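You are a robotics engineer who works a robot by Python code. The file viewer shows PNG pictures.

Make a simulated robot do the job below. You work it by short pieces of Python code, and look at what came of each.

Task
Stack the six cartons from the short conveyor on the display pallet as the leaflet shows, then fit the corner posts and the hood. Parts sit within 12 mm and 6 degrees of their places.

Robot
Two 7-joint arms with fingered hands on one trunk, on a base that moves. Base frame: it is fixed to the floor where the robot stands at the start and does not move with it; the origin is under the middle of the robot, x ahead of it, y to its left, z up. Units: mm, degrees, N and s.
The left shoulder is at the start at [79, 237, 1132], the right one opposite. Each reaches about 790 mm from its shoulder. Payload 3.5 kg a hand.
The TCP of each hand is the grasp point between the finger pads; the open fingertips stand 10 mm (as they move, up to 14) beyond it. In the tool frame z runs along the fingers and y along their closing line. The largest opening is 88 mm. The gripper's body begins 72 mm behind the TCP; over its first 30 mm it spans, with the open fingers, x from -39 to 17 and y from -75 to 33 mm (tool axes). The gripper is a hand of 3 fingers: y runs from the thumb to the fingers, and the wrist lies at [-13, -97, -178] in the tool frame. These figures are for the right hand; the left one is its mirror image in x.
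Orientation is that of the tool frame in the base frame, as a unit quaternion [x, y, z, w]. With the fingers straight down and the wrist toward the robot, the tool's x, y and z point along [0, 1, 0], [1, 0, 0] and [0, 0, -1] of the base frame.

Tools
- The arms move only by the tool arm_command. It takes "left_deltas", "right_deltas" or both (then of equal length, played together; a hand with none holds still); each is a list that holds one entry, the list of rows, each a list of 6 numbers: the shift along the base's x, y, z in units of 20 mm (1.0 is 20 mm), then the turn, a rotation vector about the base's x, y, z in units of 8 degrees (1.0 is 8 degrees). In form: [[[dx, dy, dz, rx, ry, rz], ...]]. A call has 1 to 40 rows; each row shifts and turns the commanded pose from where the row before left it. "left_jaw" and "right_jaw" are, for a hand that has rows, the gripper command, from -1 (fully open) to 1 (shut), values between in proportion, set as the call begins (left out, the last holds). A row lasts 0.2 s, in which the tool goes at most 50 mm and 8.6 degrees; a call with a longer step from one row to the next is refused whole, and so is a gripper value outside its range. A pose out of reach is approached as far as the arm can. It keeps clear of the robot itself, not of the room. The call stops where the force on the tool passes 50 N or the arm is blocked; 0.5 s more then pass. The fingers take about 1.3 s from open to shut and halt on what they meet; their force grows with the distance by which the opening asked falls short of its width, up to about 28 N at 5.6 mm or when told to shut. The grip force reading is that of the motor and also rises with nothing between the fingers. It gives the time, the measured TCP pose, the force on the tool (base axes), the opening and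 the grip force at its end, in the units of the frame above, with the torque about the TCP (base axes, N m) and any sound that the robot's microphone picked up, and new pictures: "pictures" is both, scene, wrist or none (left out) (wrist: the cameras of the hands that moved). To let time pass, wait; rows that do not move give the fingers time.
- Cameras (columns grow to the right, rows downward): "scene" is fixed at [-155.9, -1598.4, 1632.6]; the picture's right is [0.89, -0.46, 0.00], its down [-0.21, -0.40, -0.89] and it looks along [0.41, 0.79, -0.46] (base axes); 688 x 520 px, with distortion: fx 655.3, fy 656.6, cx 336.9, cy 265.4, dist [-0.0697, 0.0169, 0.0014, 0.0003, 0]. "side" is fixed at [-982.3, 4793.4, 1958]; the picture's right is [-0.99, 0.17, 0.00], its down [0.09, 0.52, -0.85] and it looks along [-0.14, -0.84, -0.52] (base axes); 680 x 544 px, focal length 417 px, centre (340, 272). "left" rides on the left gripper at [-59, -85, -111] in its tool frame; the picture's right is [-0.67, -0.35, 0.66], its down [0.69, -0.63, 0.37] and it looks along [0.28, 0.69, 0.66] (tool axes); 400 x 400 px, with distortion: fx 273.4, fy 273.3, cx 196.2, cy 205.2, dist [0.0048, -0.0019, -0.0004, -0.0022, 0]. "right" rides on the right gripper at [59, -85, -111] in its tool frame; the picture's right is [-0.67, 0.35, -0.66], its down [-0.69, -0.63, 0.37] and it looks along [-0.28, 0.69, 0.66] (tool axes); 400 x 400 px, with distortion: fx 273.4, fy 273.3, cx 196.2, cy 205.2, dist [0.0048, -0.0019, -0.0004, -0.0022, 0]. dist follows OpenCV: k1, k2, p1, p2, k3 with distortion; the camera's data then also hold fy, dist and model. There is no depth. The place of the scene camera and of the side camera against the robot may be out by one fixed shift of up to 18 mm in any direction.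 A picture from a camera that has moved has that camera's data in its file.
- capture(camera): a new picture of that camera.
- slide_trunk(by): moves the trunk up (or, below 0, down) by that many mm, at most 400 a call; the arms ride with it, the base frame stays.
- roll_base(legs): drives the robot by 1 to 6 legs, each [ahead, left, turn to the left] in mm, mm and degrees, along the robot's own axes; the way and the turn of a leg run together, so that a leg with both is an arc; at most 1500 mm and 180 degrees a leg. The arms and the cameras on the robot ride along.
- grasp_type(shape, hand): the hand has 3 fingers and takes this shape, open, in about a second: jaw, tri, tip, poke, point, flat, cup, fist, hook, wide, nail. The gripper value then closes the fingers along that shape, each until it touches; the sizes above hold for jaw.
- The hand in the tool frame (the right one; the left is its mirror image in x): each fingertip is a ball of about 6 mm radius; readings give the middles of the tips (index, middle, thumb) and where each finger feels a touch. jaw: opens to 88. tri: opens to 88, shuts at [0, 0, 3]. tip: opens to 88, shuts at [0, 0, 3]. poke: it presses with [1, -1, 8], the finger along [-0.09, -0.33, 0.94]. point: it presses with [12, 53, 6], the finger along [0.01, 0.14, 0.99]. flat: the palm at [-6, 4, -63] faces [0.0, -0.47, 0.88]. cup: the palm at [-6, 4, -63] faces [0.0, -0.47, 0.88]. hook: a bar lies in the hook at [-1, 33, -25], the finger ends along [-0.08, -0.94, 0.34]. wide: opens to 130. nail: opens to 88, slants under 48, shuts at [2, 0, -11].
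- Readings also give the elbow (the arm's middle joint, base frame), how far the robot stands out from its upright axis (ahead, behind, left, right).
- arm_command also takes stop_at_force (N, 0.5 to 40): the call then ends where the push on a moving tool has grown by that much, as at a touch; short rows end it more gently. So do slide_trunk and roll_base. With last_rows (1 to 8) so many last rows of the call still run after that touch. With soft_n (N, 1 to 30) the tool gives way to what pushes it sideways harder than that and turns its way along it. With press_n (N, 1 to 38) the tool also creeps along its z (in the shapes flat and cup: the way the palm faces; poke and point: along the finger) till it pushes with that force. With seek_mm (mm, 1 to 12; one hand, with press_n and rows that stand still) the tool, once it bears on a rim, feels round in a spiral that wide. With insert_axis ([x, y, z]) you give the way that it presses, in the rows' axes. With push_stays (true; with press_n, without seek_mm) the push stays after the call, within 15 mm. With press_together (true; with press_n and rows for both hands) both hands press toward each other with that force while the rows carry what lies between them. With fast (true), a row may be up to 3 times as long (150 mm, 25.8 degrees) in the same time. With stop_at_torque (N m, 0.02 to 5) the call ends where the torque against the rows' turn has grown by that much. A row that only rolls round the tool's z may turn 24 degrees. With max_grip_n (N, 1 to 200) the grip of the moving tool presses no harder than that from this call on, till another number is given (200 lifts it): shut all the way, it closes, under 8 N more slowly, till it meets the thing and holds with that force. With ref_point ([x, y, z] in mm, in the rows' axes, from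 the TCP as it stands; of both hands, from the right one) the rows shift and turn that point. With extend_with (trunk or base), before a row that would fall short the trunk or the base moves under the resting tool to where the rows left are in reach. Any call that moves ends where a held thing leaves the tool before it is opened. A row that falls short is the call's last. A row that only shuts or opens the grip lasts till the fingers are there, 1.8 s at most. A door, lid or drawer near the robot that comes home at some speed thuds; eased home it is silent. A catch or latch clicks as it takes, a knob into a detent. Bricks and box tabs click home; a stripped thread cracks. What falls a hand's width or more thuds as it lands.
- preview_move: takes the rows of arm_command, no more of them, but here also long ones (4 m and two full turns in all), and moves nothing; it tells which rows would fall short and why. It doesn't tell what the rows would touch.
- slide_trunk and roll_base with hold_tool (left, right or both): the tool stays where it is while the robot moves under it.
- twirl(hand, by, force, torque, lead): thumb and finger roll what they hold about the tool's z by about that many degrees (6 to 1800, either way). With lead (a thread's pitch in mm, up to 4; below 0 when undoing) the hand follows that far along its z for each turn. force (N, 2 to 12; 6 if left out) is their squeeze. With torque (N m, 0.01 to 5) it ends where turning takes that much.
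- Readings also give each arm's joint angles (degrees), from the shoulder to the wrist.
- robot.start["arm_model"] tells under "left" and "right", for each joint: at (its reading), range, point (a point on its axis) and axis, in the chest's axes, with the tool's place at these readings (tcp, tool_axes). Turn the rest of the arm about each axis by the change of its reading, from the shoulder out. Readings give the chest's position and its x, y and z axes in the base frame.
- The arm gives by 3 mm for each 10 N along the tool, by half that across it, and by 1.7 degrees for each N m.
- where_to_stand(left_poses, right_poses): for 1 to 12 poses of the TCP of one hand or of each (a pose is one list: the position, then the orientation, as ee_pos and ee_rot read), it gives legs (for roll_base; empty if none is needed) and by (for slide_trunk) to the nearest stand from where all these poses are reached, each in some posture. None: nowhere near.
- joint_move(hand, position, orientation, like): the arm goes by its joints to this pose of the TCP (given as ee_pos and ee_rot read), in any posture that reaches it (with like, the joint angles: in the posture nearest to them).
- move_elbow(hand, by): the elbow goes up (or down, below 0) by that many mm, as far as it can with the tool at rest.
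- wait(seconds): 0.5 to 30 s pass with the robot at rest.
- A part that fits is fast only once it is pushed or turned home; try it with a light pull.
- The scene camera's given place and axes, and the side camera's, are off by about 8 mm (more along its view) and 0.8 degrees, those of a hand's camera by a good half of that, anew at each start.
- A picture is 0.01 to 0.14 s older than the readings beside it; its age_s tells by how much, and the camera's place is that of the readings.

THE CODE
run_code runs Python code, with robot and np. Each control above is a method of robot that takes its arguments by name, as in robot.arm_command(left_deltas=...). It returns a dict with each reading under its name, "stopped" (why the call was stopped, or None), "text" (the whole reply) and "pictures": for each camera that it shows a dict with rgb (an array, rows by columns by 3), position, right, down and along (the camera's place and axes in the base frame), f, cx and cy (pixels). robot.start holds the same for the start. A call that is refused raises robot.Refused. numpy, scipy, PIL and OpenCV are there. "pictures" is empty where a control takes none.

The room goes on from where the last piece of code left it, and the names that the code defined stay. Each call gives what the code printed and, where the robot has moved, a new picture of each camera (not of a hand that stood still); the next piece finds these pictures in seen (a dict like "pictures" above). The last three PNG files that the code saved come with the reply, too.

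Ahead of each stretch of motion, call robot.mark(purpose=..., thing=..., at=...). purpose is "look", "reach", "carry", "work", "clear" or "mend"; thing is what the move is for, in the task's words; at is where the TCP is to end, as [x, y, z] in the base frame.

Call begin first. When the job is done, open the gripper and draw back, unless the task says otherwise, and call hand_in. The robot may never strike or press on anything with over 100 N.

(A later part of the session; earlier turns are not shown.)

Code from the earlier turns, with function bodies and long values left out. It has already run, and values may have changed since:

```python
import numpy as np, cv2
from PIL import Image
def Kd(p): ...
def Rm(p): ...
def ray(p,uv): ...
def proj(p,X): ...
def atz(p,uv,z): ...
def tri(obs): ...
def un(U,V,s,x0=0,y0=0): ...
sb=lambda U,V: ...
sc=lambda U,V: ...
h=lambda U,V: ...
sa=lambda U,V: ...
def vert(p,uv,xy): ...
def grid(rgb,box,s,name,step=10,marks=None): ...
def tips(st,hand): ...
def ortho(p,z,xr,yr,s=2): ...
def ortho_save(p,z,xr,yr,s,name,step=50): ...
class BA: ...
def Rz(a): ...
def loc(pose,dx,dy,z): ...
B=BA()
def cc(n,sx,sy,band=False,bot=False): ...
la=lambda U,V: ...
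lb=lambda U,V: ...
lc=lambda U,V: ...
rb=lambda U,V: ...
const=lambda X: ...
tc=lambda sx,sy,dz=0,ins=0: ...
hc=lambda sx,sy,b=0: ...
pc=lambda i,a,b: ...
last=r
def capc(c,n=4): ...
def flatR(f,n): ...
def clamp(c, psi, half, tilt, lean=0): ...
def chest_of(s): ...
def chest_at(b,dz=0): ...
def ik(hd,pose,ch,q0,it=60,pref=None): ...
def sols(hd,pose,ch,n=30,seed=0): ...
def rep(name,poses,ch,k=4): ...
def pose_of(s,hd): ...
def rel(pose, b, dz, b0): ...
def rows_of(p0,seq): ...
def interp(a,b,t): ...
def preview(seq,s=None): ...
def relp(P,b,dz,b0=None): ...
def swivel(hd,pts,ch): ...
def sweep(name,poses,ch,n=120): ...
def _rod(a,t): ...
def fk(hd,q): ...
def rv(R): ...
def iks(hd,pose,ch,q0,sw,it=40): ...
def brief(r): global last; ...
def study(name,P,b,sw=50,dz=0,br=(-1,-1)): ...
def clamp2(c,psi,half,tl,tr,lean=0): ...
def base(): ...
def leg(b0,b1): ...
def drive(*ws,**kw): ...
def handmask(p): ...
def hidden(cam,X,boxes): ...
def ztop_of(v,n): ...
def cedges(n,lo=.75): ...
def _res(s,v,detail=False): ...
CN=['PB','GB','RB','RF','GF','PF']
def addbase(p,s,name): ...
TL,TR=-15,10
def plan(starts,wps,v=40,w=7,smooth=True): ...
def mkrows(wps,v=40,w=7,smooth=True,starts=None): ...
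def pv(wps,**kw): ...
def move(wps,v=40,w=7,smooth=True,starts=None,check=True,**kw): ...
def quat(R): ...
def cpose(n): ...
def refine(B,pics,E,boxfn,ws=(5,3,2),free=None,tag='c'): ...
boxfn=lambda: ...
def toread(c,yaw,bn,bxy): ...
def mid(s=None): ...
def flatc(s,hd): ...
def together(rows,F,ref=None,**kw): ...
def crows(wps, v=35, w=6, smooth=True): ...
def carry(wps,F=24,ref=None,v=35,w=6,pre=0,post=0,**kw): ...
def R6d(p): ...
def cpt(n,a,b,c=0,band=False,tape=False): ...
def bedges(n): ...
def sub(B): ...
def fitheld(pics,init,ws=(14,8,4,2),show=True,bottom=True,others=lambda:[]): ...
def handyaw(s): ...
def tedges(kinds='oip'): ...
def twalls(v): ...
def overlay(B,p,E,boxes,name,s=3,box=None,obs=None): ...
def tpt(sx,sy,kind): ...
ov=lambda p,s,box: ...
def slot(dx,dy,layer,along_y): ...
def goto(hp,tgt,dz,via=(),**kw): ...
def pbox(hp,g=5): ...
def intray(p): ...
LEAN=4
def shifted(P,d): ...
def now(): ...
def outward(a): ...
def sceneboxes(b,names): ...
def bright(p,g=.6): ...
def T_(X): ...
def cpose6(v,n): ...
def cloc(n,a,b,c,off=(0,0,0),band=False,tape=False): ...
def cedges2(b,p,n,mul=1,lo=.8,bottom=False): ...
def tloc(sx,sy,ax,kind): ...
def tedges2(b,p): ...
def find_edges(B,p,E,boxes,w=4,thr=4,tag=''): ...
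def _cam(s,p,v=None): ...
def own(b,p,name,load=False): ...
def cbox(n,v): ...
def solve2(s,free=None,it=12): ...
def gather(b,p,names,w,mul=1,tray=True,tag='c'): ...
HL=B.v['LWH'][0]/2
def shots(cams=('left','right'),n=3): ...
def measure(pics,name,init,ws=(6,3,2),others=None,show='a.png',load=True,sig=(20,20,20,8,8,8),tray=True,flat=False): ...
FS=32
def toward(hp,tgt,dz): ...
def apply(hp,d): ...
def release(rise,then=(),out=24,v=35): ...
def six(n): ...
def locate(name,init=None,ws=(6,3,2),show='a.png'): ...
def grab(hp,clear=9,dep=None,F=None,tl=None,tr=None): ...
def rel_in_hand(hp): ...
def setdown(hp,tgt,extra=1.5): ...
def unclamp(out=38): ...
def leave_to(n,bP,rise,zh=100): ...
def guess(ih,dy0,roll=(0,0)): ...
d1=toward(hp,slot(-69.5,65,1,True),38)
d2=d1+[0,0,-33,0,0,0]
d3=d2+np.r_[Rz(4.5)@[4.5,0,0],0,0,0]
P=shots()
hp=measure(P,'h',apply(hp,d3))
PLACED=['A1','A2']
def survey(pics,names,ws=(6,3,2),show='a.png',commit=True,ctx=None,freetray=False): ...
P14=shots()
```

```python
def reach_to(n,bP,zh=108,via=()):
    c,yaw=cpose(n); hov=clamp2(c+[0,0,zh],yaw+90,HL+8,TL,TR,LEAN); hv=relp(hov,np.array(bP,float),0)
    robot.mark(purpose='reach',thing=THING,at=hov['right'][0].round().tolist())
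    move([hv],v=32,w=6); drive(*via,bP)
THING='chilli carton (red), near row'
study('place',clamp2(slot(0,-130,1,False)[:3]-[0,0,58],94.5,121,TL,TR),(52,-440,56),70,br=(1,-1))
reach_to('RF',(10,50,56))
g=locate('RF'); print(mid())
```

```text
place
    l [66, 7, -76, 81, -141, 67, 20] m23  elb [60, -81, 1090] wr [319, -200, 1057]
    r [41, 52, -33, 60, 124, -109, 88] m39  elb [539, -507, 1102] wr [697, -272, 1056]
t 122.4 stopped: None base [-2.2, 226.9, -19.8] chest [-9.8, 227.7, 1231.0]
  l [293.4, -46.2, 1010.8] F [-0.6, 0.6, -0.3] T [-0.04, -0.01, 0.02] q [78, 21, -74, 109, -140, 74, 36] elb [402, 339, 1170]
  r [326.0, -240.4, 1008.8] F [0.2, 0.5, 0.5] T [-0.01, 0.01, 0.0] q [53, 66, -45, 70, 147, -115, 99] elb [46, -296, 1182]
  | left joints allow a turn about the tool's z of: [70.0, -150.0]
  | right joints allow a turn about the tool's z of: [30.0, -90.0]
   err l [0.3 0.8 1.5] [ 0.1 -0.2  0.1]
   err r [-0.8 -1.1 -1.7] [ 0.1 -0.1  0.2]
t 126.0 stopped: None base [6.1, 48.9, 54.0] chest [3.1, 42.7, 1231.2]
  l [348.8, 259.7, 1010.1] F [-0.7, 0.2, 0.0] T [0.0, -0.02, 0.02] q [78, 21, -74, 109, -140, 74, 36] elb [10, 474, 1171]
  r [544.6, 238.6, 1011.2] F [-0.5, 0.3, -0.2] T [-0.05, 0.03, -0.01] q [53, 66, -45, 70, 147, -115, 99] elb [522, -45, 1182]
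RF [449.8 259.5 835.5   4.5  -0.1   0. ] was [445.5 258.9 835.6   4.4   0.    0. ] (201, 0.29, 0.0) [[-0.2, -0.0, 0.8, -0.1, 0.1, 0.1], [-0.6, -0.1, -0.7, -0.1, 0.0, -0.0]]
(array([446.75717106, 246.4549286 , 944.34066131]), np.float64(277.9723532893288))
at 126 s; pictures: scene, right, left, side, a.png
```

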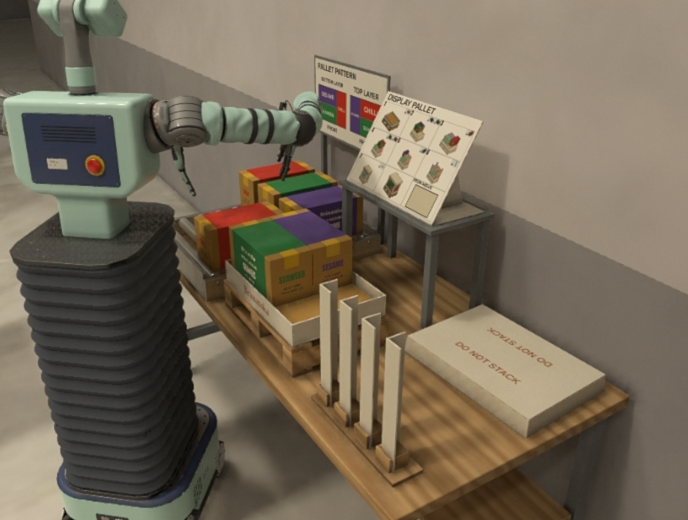

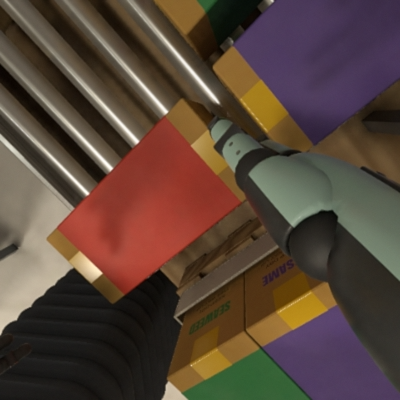

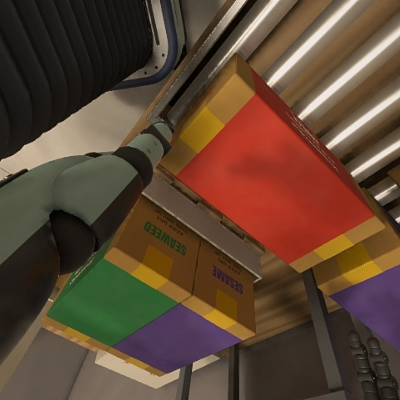

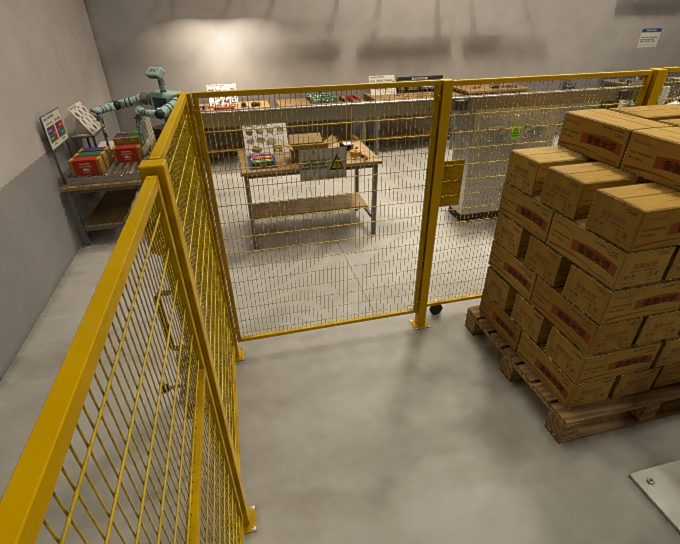

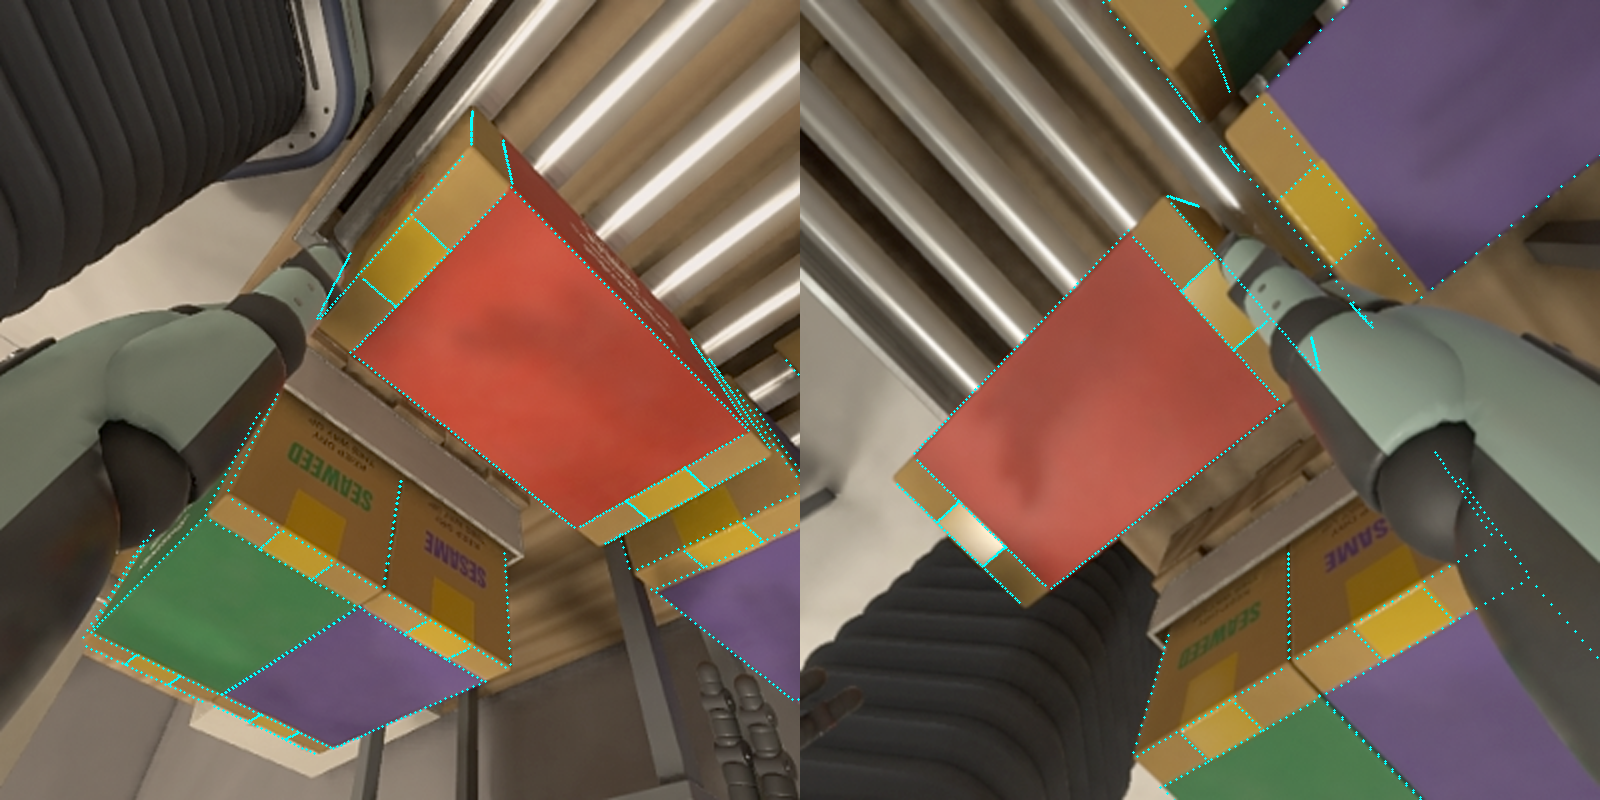

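```python
grab(g,clear=5.5)
robot.mark(purpose='carry',thing='chilli carton (red), bottom layer right',at=[585,-235,890])
r=carry([[0,0,216,0]],F=FS,v=20); CN.remove('RF')
P=shots(); hp=measure(P,'h',g+[0,0,214,0,0,0],others=[],tray=False,load=False,show=None); print('in hand',rel_in_hand(hp))
ih=rel_in_hand(hp); dy0=hp[3]-handyaw(last)
T3=slot(0,-130,1,False); sh=slot(-6,-136,1,False)[:2]+[4,0]-hp[:2]; bN=base()+np.r_[sh,0]; print(bN,(Rz(-4.5)@np.r_[bN[:2],0]))
```

```text
t 129.7 stopped: None base [6.0, 49.0, 54.0] chest [3.0, 42.9, 1231.2]
  l [357.0, 269.2, 842.9] F [0.2, -0.2, 0.4] T [-0.01, -0.01, 0.02] q [60, 14, -83, 89, -149, 57, 33] elb [-12, 429, 1071]
  r [539.7, 254.8, 843.1] F [0.2, 0.1, 0.2] T [-0.03, 0.01, 0.0] q [48, 45, -46, 43, 129, -103, 74] elb [486, 16, 1098]
  | left joints allow a turn about the tool's z of: [50.0, -150.0]
  | right joints allow a turn about the tool's z of: [20.0, -50.0]
   err l [-2.2 -0.8 -0.2] [-0.2 -0.2 -0.3]
   err r [-0.2  0.1 -1.3] [ 0.1  0.1 -0.2]
t 132.0 stopped: None base [6.0, 49.0, 54.0] chest [2.6, 43.1, 1230.9]
  l [376.9, 267.9, 841.5] F [-33.1, 1.3, 5.4] T [0.06, 1.04, 0.3] q [62, 10, -83, 83, -145, 58, 31] elb [9, 418, 1074]
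  r [523.7, 257.0, 843.3] F [32.9, 1.3, -3.7] T [-0.04, -1.16, -0.83] q [44, 49, -46, 56, 125, -97, 81] elb [492, -6, 1098]
  | left_touch: [[-9.7, 81.1, -21.5], [9.1, 89.5, -16.9], [-27.2, 25.8, -48.1]]
  | right_touch: [[9.6, 81.7, -21.4], [-11.0, 91.3, -17.4], [33.1, 42.4, -40.4]]
  | left joints allow a turn about the tool's z of: [60.0, -130.0]
  | right joints allow a turn about the tool's z of: [40.0, -70.0]
  mid [451.2 258.3 777.7] 234.3 [[-9.8, 87.8, -2.5], [8.7, 96.5, -2.9], [-35.4, 48.9, -3.2]] [[7.9, 88.1, -3.8], [-10.5, 97.8, -4.1], [32.0, 50.1, -0.8]]
t 135.1 stopped: None base [6.0, 49.0, 54.0] chest [5.5, 42.5, 1229.9]
  l [375.2, 265.4, 1055.1] F [-31.7, -0.5, -3.7] T [-0.09, 1.23, 0.11] q [84, 19, -69, 102, -132, 79, 32] elb [30, 464, 1202]
  r [527.0, 256.3, 1058.0] F [32.0, 1.1, -4.9] T [0.08, -1.44, -0.57] q [60, 69, -48, 78, 149, -114, 107] elb [528, -43, 1212]
  | left_touch: [[-10.3, 80.0, -18.2], [7.7, 87.9, -14.4], [-36.8, 46.6, -35.3]]
  | right_touch: [[8.2, 79.3, -17.9], [-9.6, 88.0, -14.8], [34.2, 42.8, -36.5]]
  | left joints allow a turn about the tool's z of: [80.0, -130.0]
  | right joints allow a turn about the tool's z of: [20.0, -100.0]
  mid [451.7 257.  992.4] 241.1 [[-10.7, 87.3, 0.9], [7.9, 97.3, 0.5], [-33.7, 49.8, 0.5]] [[10.3, 87.9, 0.7], [-9.8, 97.2, 0.7], [33.0, 49.1, 1.0]]
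h [ 451.2  257.8 1052.4    4.5    0.8   -0. ] sd [0.6 0.6 0.6 0.1 0.2 0.1] tray (array([-18.2, 363.9]), np.float64(0.0)) bottom [-18.2 365.9] (89, 0.34, 0.0) [[-0.9, -1.1, 1.8, -0.2, 0.2, 0.2], [-0.3, -0.7, -2.2, -0.2, 0.0, -0.1]]
in hand [-0.5  0.8 59.9]
[  61.24991871 -448.39456471   54.        ] [  25.88047358 -451.81792714    0.        ]
at 135 s; pictures: scene, right, left, side
```

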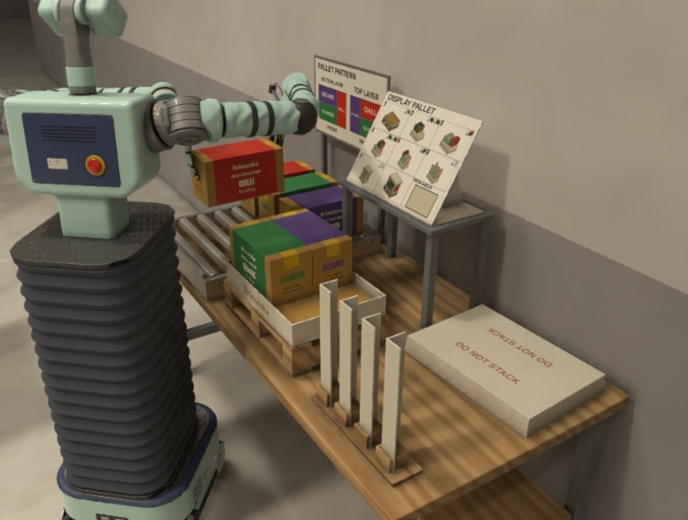

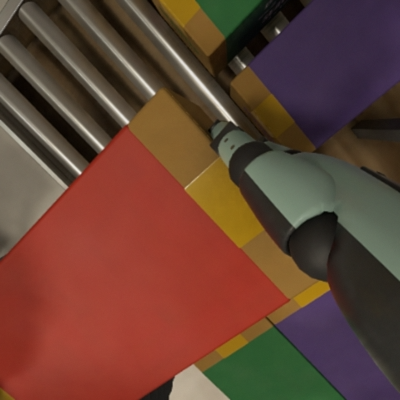

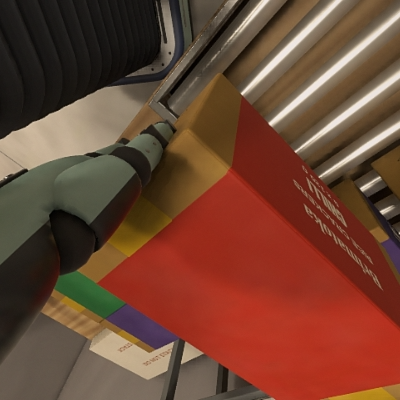

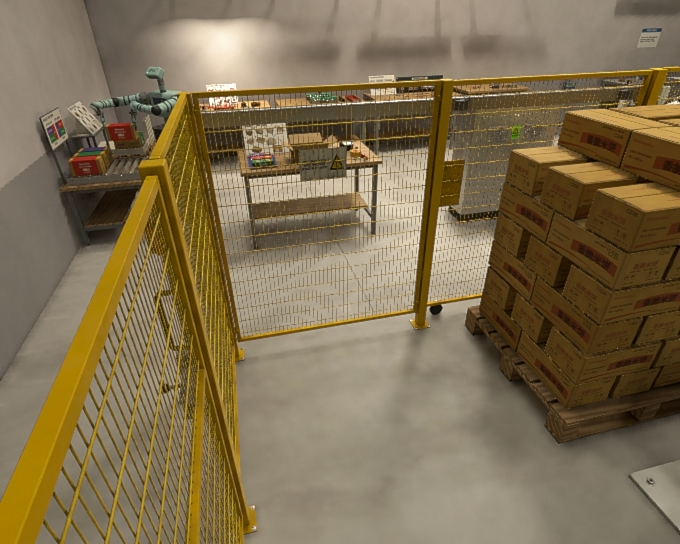

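```python
r=drive((55,-448,54))
P=shots(); hp=measure(P,'h',guess(ih,dy0),ws=(10,6,3,2)); print('in hand',rel_in_hand(hp),flatc(last,'left'),flatc(last,'right'))
```

```text
t 138.7 stopped: None base [56.8, -450.4, 53.8] chest [57.3, -458.1, 1230.5]
  l [427.8, -236.3, 1056.6] F [-31.9, -0.8, -2.3] T [0.01, 1.31, -0.03] q [84, 19, -69, 102, -132, 79, 32] elb [82, -40, 1205]
  r [580.2, -246.3, 1058.7] F [32.5, 1.0, -6.6] T [0.03, -1.63, -0.5] q [60, 69, -48, 78, 149, -114, 107] elb [579, -547, 1212]
  | left_touch: [[-10.4, 79.1, -18.2], [9.1, 87.8, -14.4], [-28.5, 27.3, -44.4]]
  | right_touch: [[10.3, 80.5, -17.9], [-9.6, 87.5, -14.3], [30.6, 41.1, -36.9]]
h [ 504.7 -246.4 1053.1    4.8    0.7    0.1] sd [0.5 0.6 0.6 0.1 0.2 0.1] tray (array([  -4.3, -142.9]), np.float64(0.3)) bottom [  -4.5 -141.1] (213, 0.49, 0.0) [[-3.6, -1.3, 0.4, 0.4, -0.3, -0.2], [1.7, 1.1, -1.6, 0.4, 0.3, 0.1]]
in hand [-0.1 -1.5 59.5] [[-10.7, 87.3, 0.9], [8.9, 96.3, 0.8], [-32.4, 50.4, 0.9]] [[9.5, 87.3, 1.8], [-9.0, 96.9, 0.7], [31.4, 49.5, 0.4]]
at 139 s; pictures: scene, right, left, side, a.png
```

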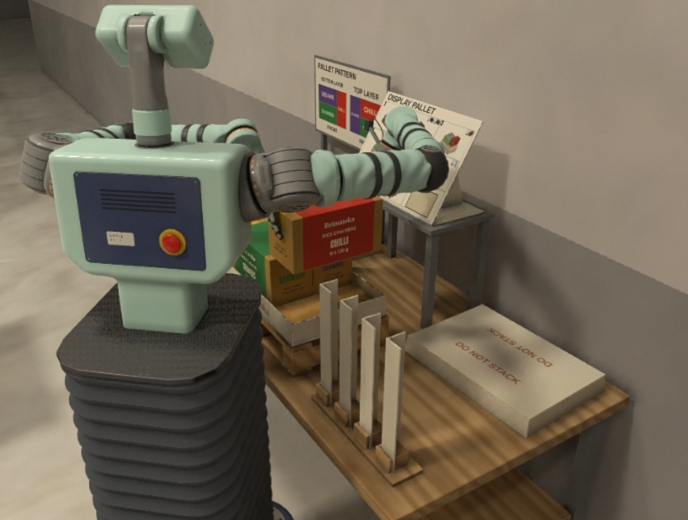

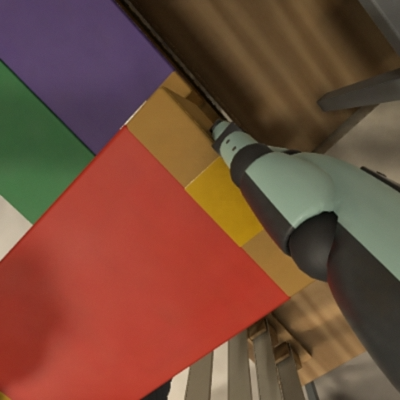

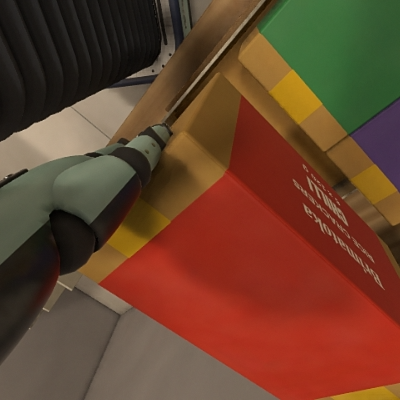

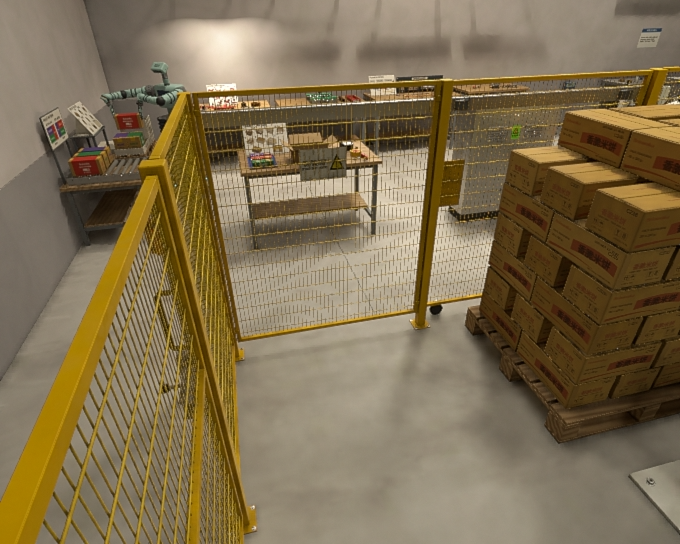

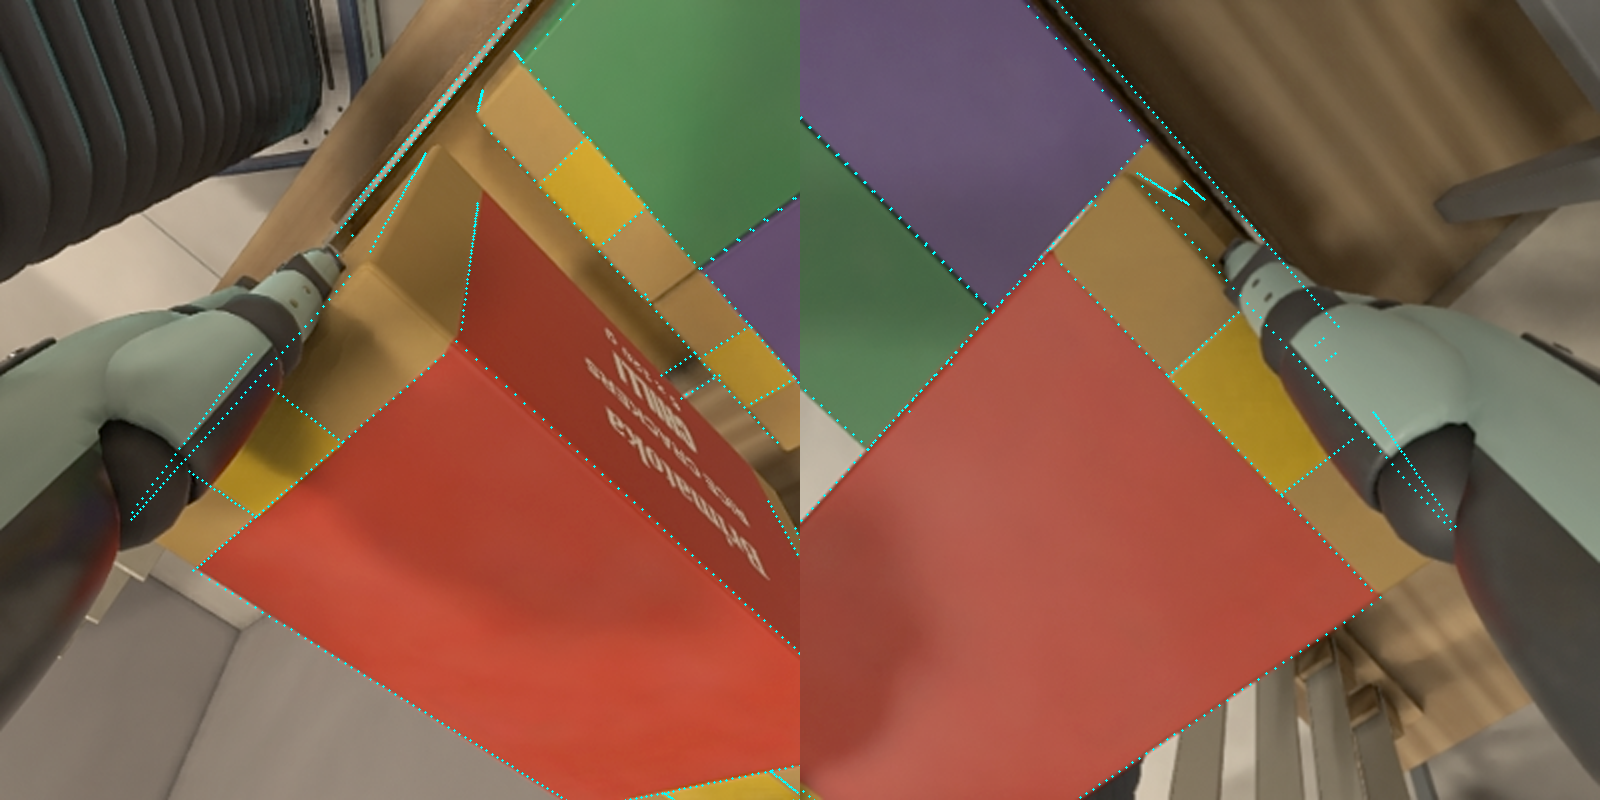

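```python
d=toward(hp,slot(0,-137,1,False),46); print(d.round(1))
r=carry([d],F=FS,ref=hp[:3],v=14,w=1.8)
P=shots(); hp=measure(P,'h',apply(hp,d),ws=(8,5,3,2)); print('in hand',rel_in_hand(hp))
```

```text
[   3.9    6.2 -121.6   -0.7   -0.1   -0.3]
t 141.6 stopped: None base [56.8, -450.3, 53.8] chest [55.9, -457.2, 1230.9]
  l [431.8, -229.7, 932.6] F [-31.9, -2.0, -3.4] T [0.01, 1.37, -0.15] q [72, 15, -78, 94, -138, 67, 30] elb [71, -52, 1128]
  r [581.4, -239.1, 937.3] F [32.8, 2.1, -5.3] T [0.03, -1.66, -0.38] q [51, 59, -48, 68, 134, -104, 94] elb [566, -530, 1150]
  | left_touch: [[-9.4, 79.8, -18.1], [8.8, 88.5, -13.7], [-26.2, 27.0, -44.8]]
  | right_touch: [[9.5, 80.2, -17.9], [-8.5, 88.2, -13.9], [30.3, 41.5, -37.5]]
  | left joints allow a turn about the tool's z of: [70.0, -140.0]
  | right joints allow a turn about the tool's z of: [50.0, -100.0]
  mid [ 507.3 -238.8  871.1] 239.8 [[-10.7, 87.3, 0.9], [8.9, 96.3, 0.8], [-30.5, 50.5, -1.1]] [[10.6, 87.6, 0.6], [-8.1, 97.2, 1.2], [31.2, 49.4, -0.2]]
h [ 508.9 -241.2  931.9    4.5    0.6   -0.8] sd [0.3 0.3 0.5 0.1 0.3 0.1] tray (array([   0.2, -138.1]), np.float64(-0.0)) bottom [   2.3 -136.7] (165, 0.66, 0.0) [[-3.5, -2.8, -0.5, 0.7, -0.5, -0.3], [1.7, -1.4, -1.1, 0.6, 0.3, -0.1]]
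in hand [ 1.3 -2.5 60.7]
at 142 s; pictures: scene, right, left, side, a.png
```

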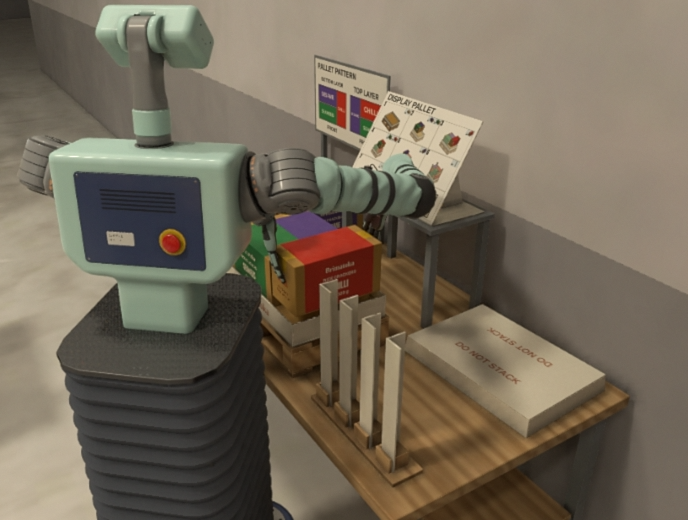

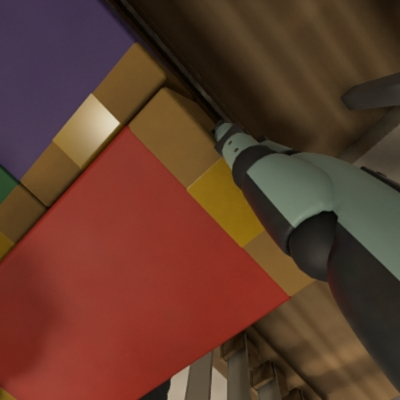

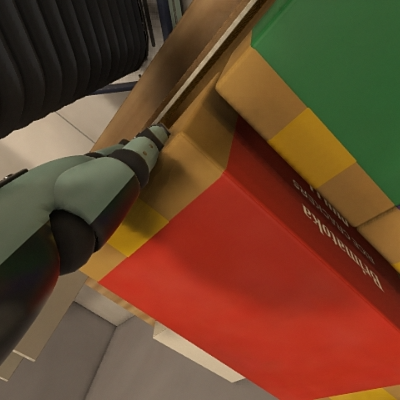

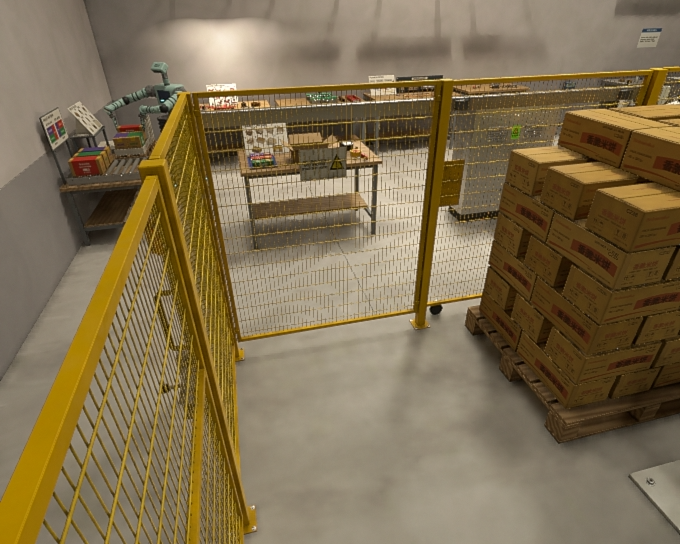

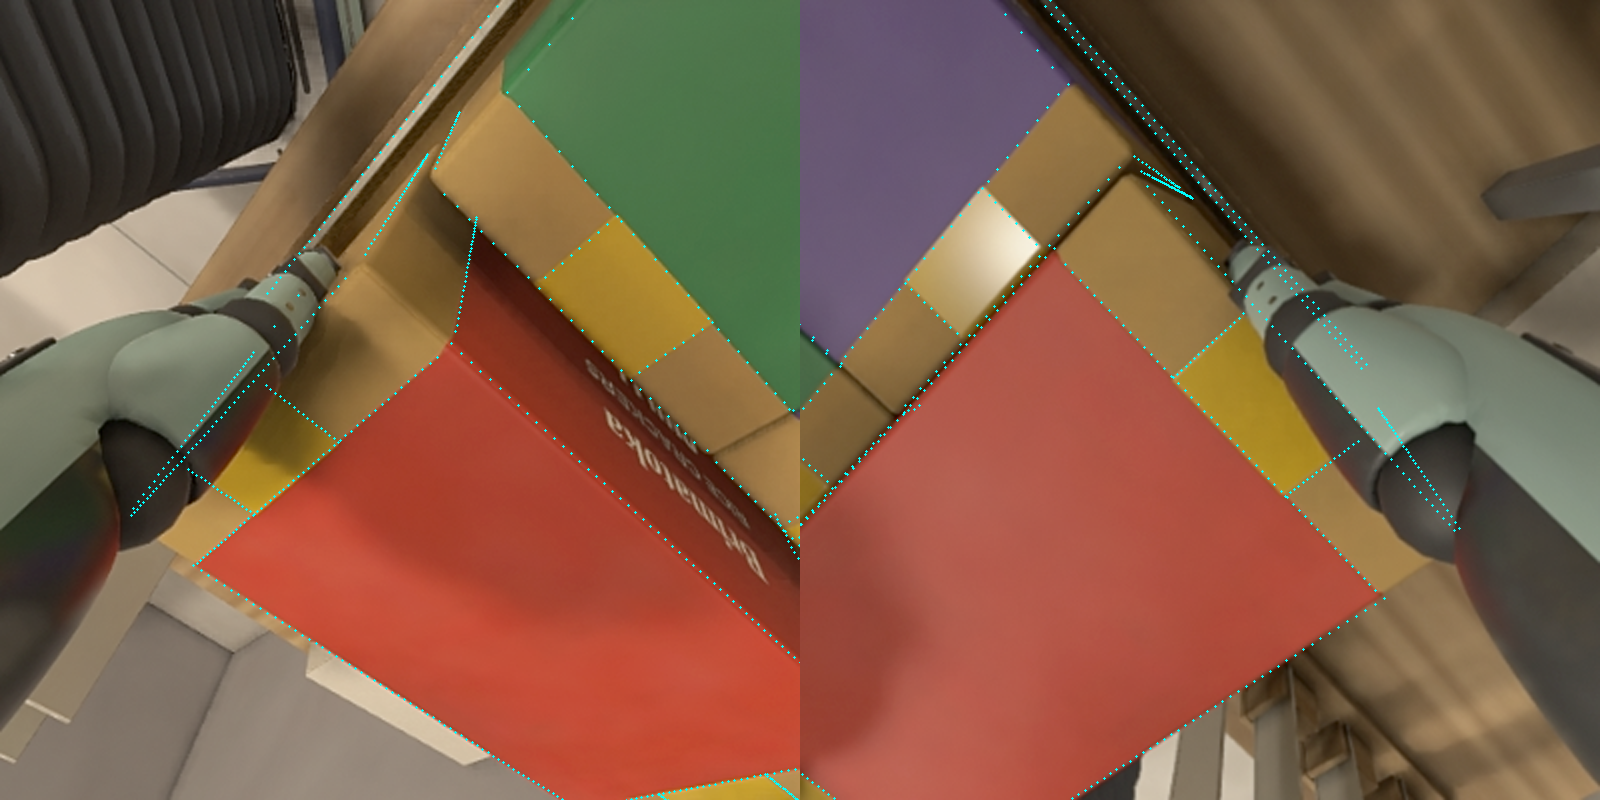

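```python
def tv(dx,dy,dz=0,yaw=0): return np.r_[Rz(B.v['tray'][2])@[dx,dy,dz],0,0,yaw]
r=carry([tv(-.7,4,-8),tv(-.7,4,-41),tv(-.7,7.3,-42)],F=FS,ref=hp[:3],v=6,w=1)
P=shots(); hp=measure(P,'h',apply(hp,tv(-.7,7.3,-42))); print('in hand',rel_in_hand(hp))
```

```text
t 144.1 stopped: None base [56.8, -450.3, 53.8] chest [55.8, -457.2, 1230.9]
  l [431.4, -222.1, 891.2] F [-32.4, -1.0, -1.6] T [-0.04, 1.42, -0.2] q [68, 14, -80, 89, -139, 63, 28] elb [65, -58, 1106]
  r [581.7, -232.0, 894.5] F [31.7, 0.9, -5.6] T [0.01, -1.66, -0.36] q [49, 54, -49, 62, 130, -101, 88] elb [557, -507, 1126]
  | left_touch: [[-9.1, 79.4, -18.4], [9.0, 88.4, -14.3], [-25.7, 27.6, -44.4]]
  | right_touch: [[10.3, 78.4, -17.6], [-9.1, 87.8, -14.2], [30.0, 40.1, -37.6]]
  | left joints allow a turn about the tool's z of: [60.0, -140.0]
  | right joints allow a turn about the tool's z of: [40.0, -80.0]
  mid [ 507.2 -231.3  829.1] 240.7 [[-9.8, 87.7, 1.1], [9.3, 96.9, 2.0], [-30.2, 50.3, -1.3]] [[10.6, 87.6, 0.6], [-8.6, 97.0, 1.1], [31.2, 49.4, -0.2]]
h [ 507.6 -233.   889.7    4.3   -0.     0.4] sd [0.2 0.2 0.5 0.1 0.4 0.1] tray (array([  -0.4, -129.8]), np.float64(-0.2)) bottom [  -1.3 -129.9] (148, 0.53, 0.01) [[-0.6, -1.1, -0.7, 0.4, 0.3, -0.1], [3.4, -1.9, -1.4, 0.6, 1.1, 0.1]]
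in hand [ 0.3 -1.7 60.6]
at 144 s; pictures: scene, right, left, side, a.png
```

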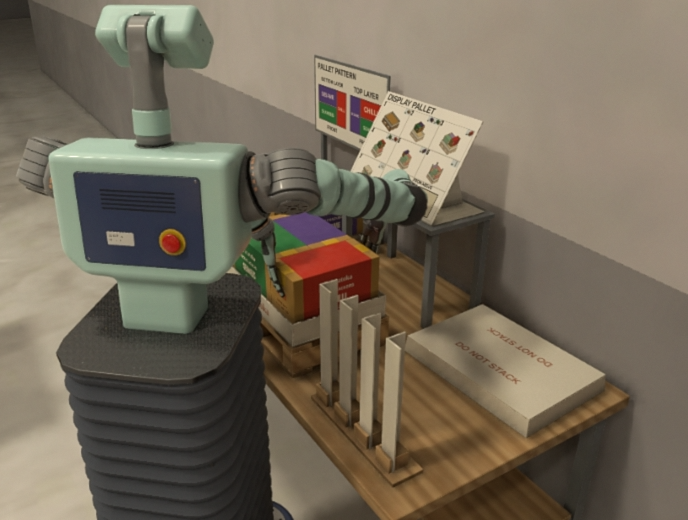

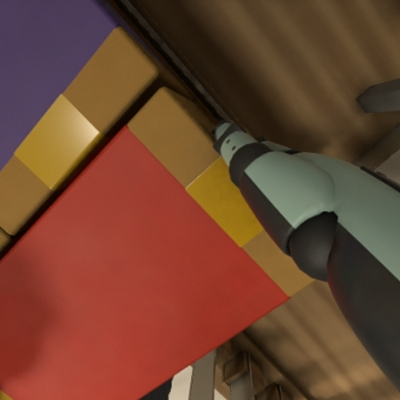

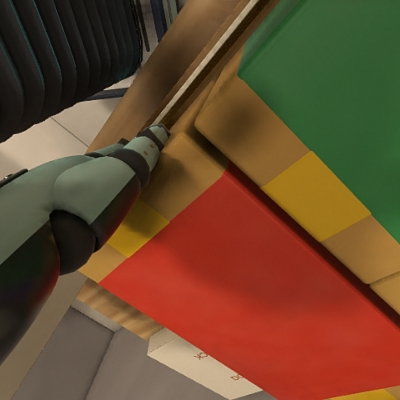

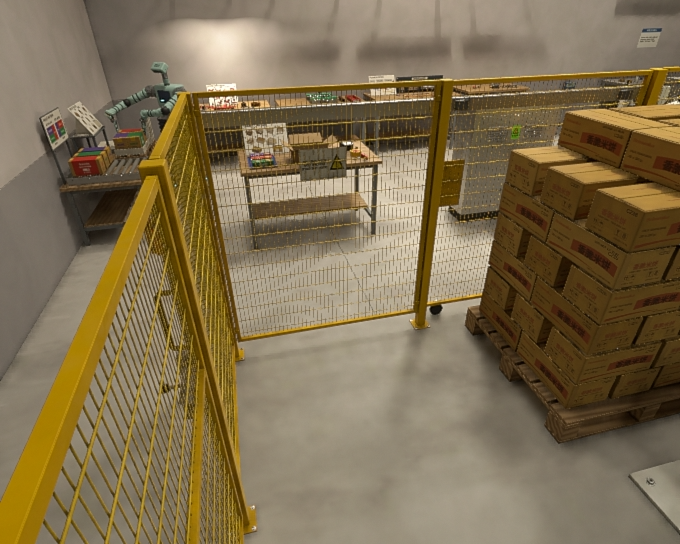

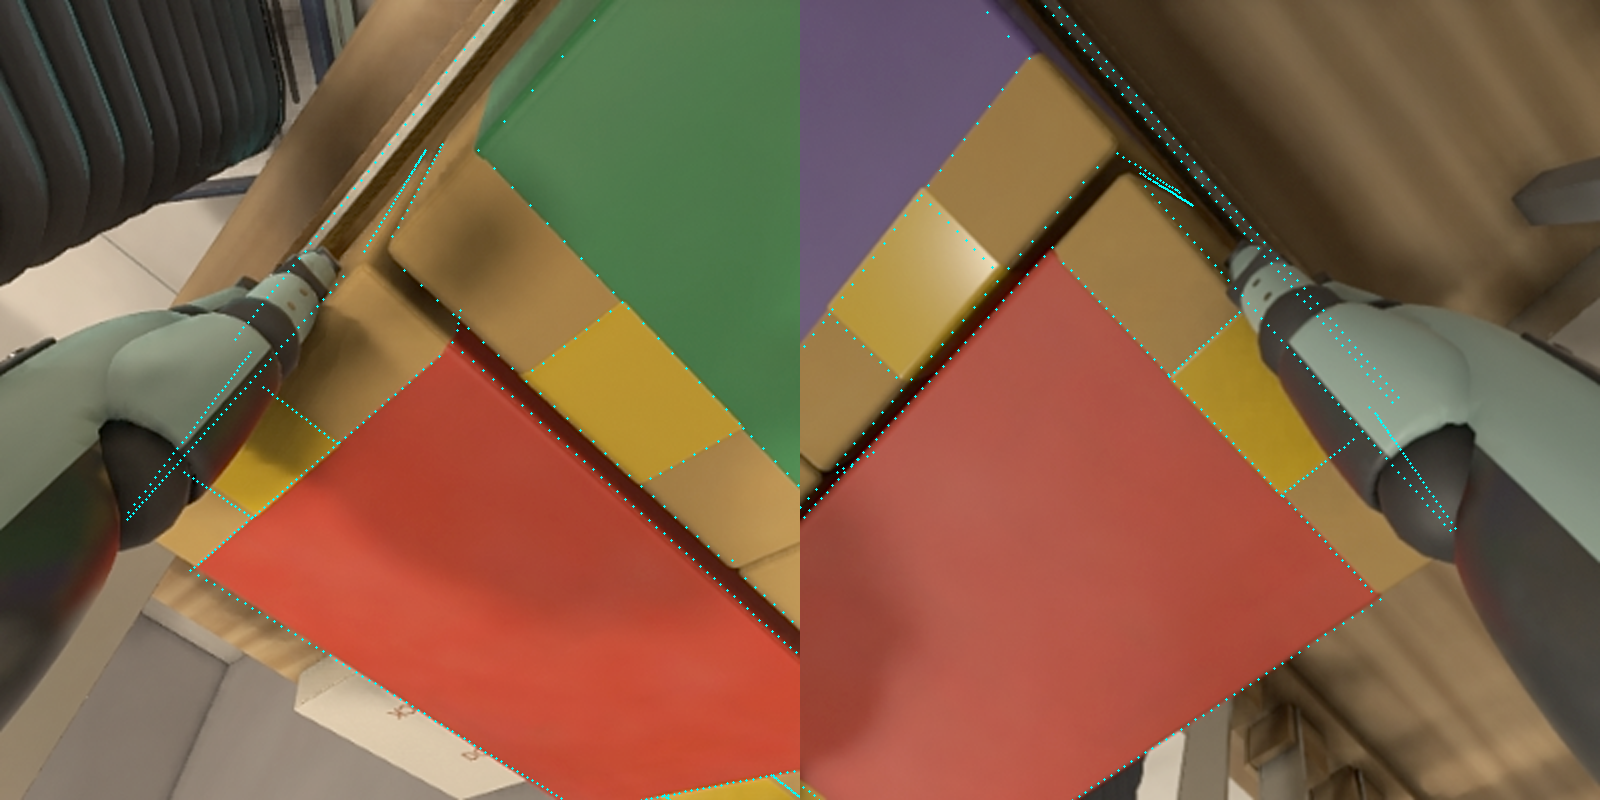

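```python
r=carry([tv(.8,0,-6)],F=FS,v=3)
assert last['left_ft_force'][2]+last['right_ft_force'][2]>-3
robot.mark(purpose='clear',thing='chilli carton (red)',at=(np.array(last['right_ee_pos'])+outward(25)['right']+[0,0,115]).round().tolist())
unclamp()
move([shifted(now(),[0,0,118])],v=32)
B.par('A3',slot(0,-130,1,False)[[0,1,3]]); B.par('z_A3',885.6); PLACED=['A1','A2','A3']
P15=shots(); b=survey(P15,['A3'])
```

```text
t 145.4 stopped: None base [56.8, -450.3, 53.8] chest [54.8, -458.3, 1231.0]
  l [431.6, -221.6, 888.0] F [-31.8, 0.6, 8.0] T [-0.09, 1.96, -0.3] q [68, 13, -80, 88, -138, 63, 27] elb [67, -61, 1108]
  r [582.7, -232.3, 890.7] F [30.7, 1.5, 0.4] T [0.07, -1.94, -0.34] q [49, 53, -49, 60, 129, -100, 87] elb [556, -511, 1126]
  | left_touch: [[-9.5, 78.5, -17.4], [10.1, 87.2, -12.9], [-27.2, 25.2, -44.4]]
  | right_touch: [[9.8, 78.7, -18.0], [-9.0, 87.3, -12.9], [30.0, 40.0, -38.1]]
  | left joints allow a turn about the tool's z of: [60.0, -140.0]
  | right joints allow a turn about the tool's z of: [40.0, -80.0]
  mid [ 507.5 -231.1  826. ] 242.5 [[-9.0, 87.4, 1.9], [10.0, 95.9, 1.6], [-30.9, 50.0, 0.6]] [[10.7, 86.7, 2.1], [-8.6, 97.0, 1.1], [31.2, 49.4, -0.2]]
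t 146.9 stopped: None base [56.8, -450.3, 53.8] chest [55.2, -458.0, 1230.9]
  l [404.4, -224.3, 889.3] F [0.2, 0.0, 0.1] T [0.03, 0.01, 0.0] q [66, 17, -81, 95, -142, 64, 31] elb [46, -47, 1102]
  r [605.0, -228.5, 889.4] F [0.5, -1.3, 0.1] T [-0.02, -0.02, 0.0] q [53, 50, -49, 49, 130, -104, 81] elb [553, -484, 1125]
  | left joints allow a turn about the tool's z of: [60.0, -160.0]
  | right joints allow a turn about the tool's z of: [30.0, -60.0]
  mid [ 505.2 -230.   825.7] 291.4
t 148.6 stopped: None base [56.8, -450.3, 53.8] chest [55.2, -457.6, 1230.7]
  l [405.3, -224.9, 1008.5] F [1.0, -0.5, -0.9] T [-0.01, -0.03, 0.0] q [78, 22, -73, 106, -135, 75, 33] elb [58, -28, 1173]
  r [606.5, -226.7, 1007.1] F [0.2, -1.0, 0.3] T [-0.01, -0.01, -0.01] q [60, 60, -50, 62, 143, -115, 97] elb [574, -507, 1187]
  | left joints allow a turn about the tool's z of: [80.0, -150.0]
  | right joints allow a turn about the tool's z of: [40.0, -100.0]
   err l [ 0.9 -0.6  1.2] [0. 0. 0.]
   err r [ 1.5  1.8 -0.3] [ 0.   0.1 -0.1]
A3 (array([  -3.9, -127.8]), np.float64(0.2)) [0.1 0.1 0.1]
(410, 0.33, 0.0) [[-1.4, 0.6, 0.9, -0.0, -0.1, -0.0], [0.4, 0.4, 0.4, -0.1, -0.0, 0.1]]
at 149 s; pictures: scene, right, left, side, a.png
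```

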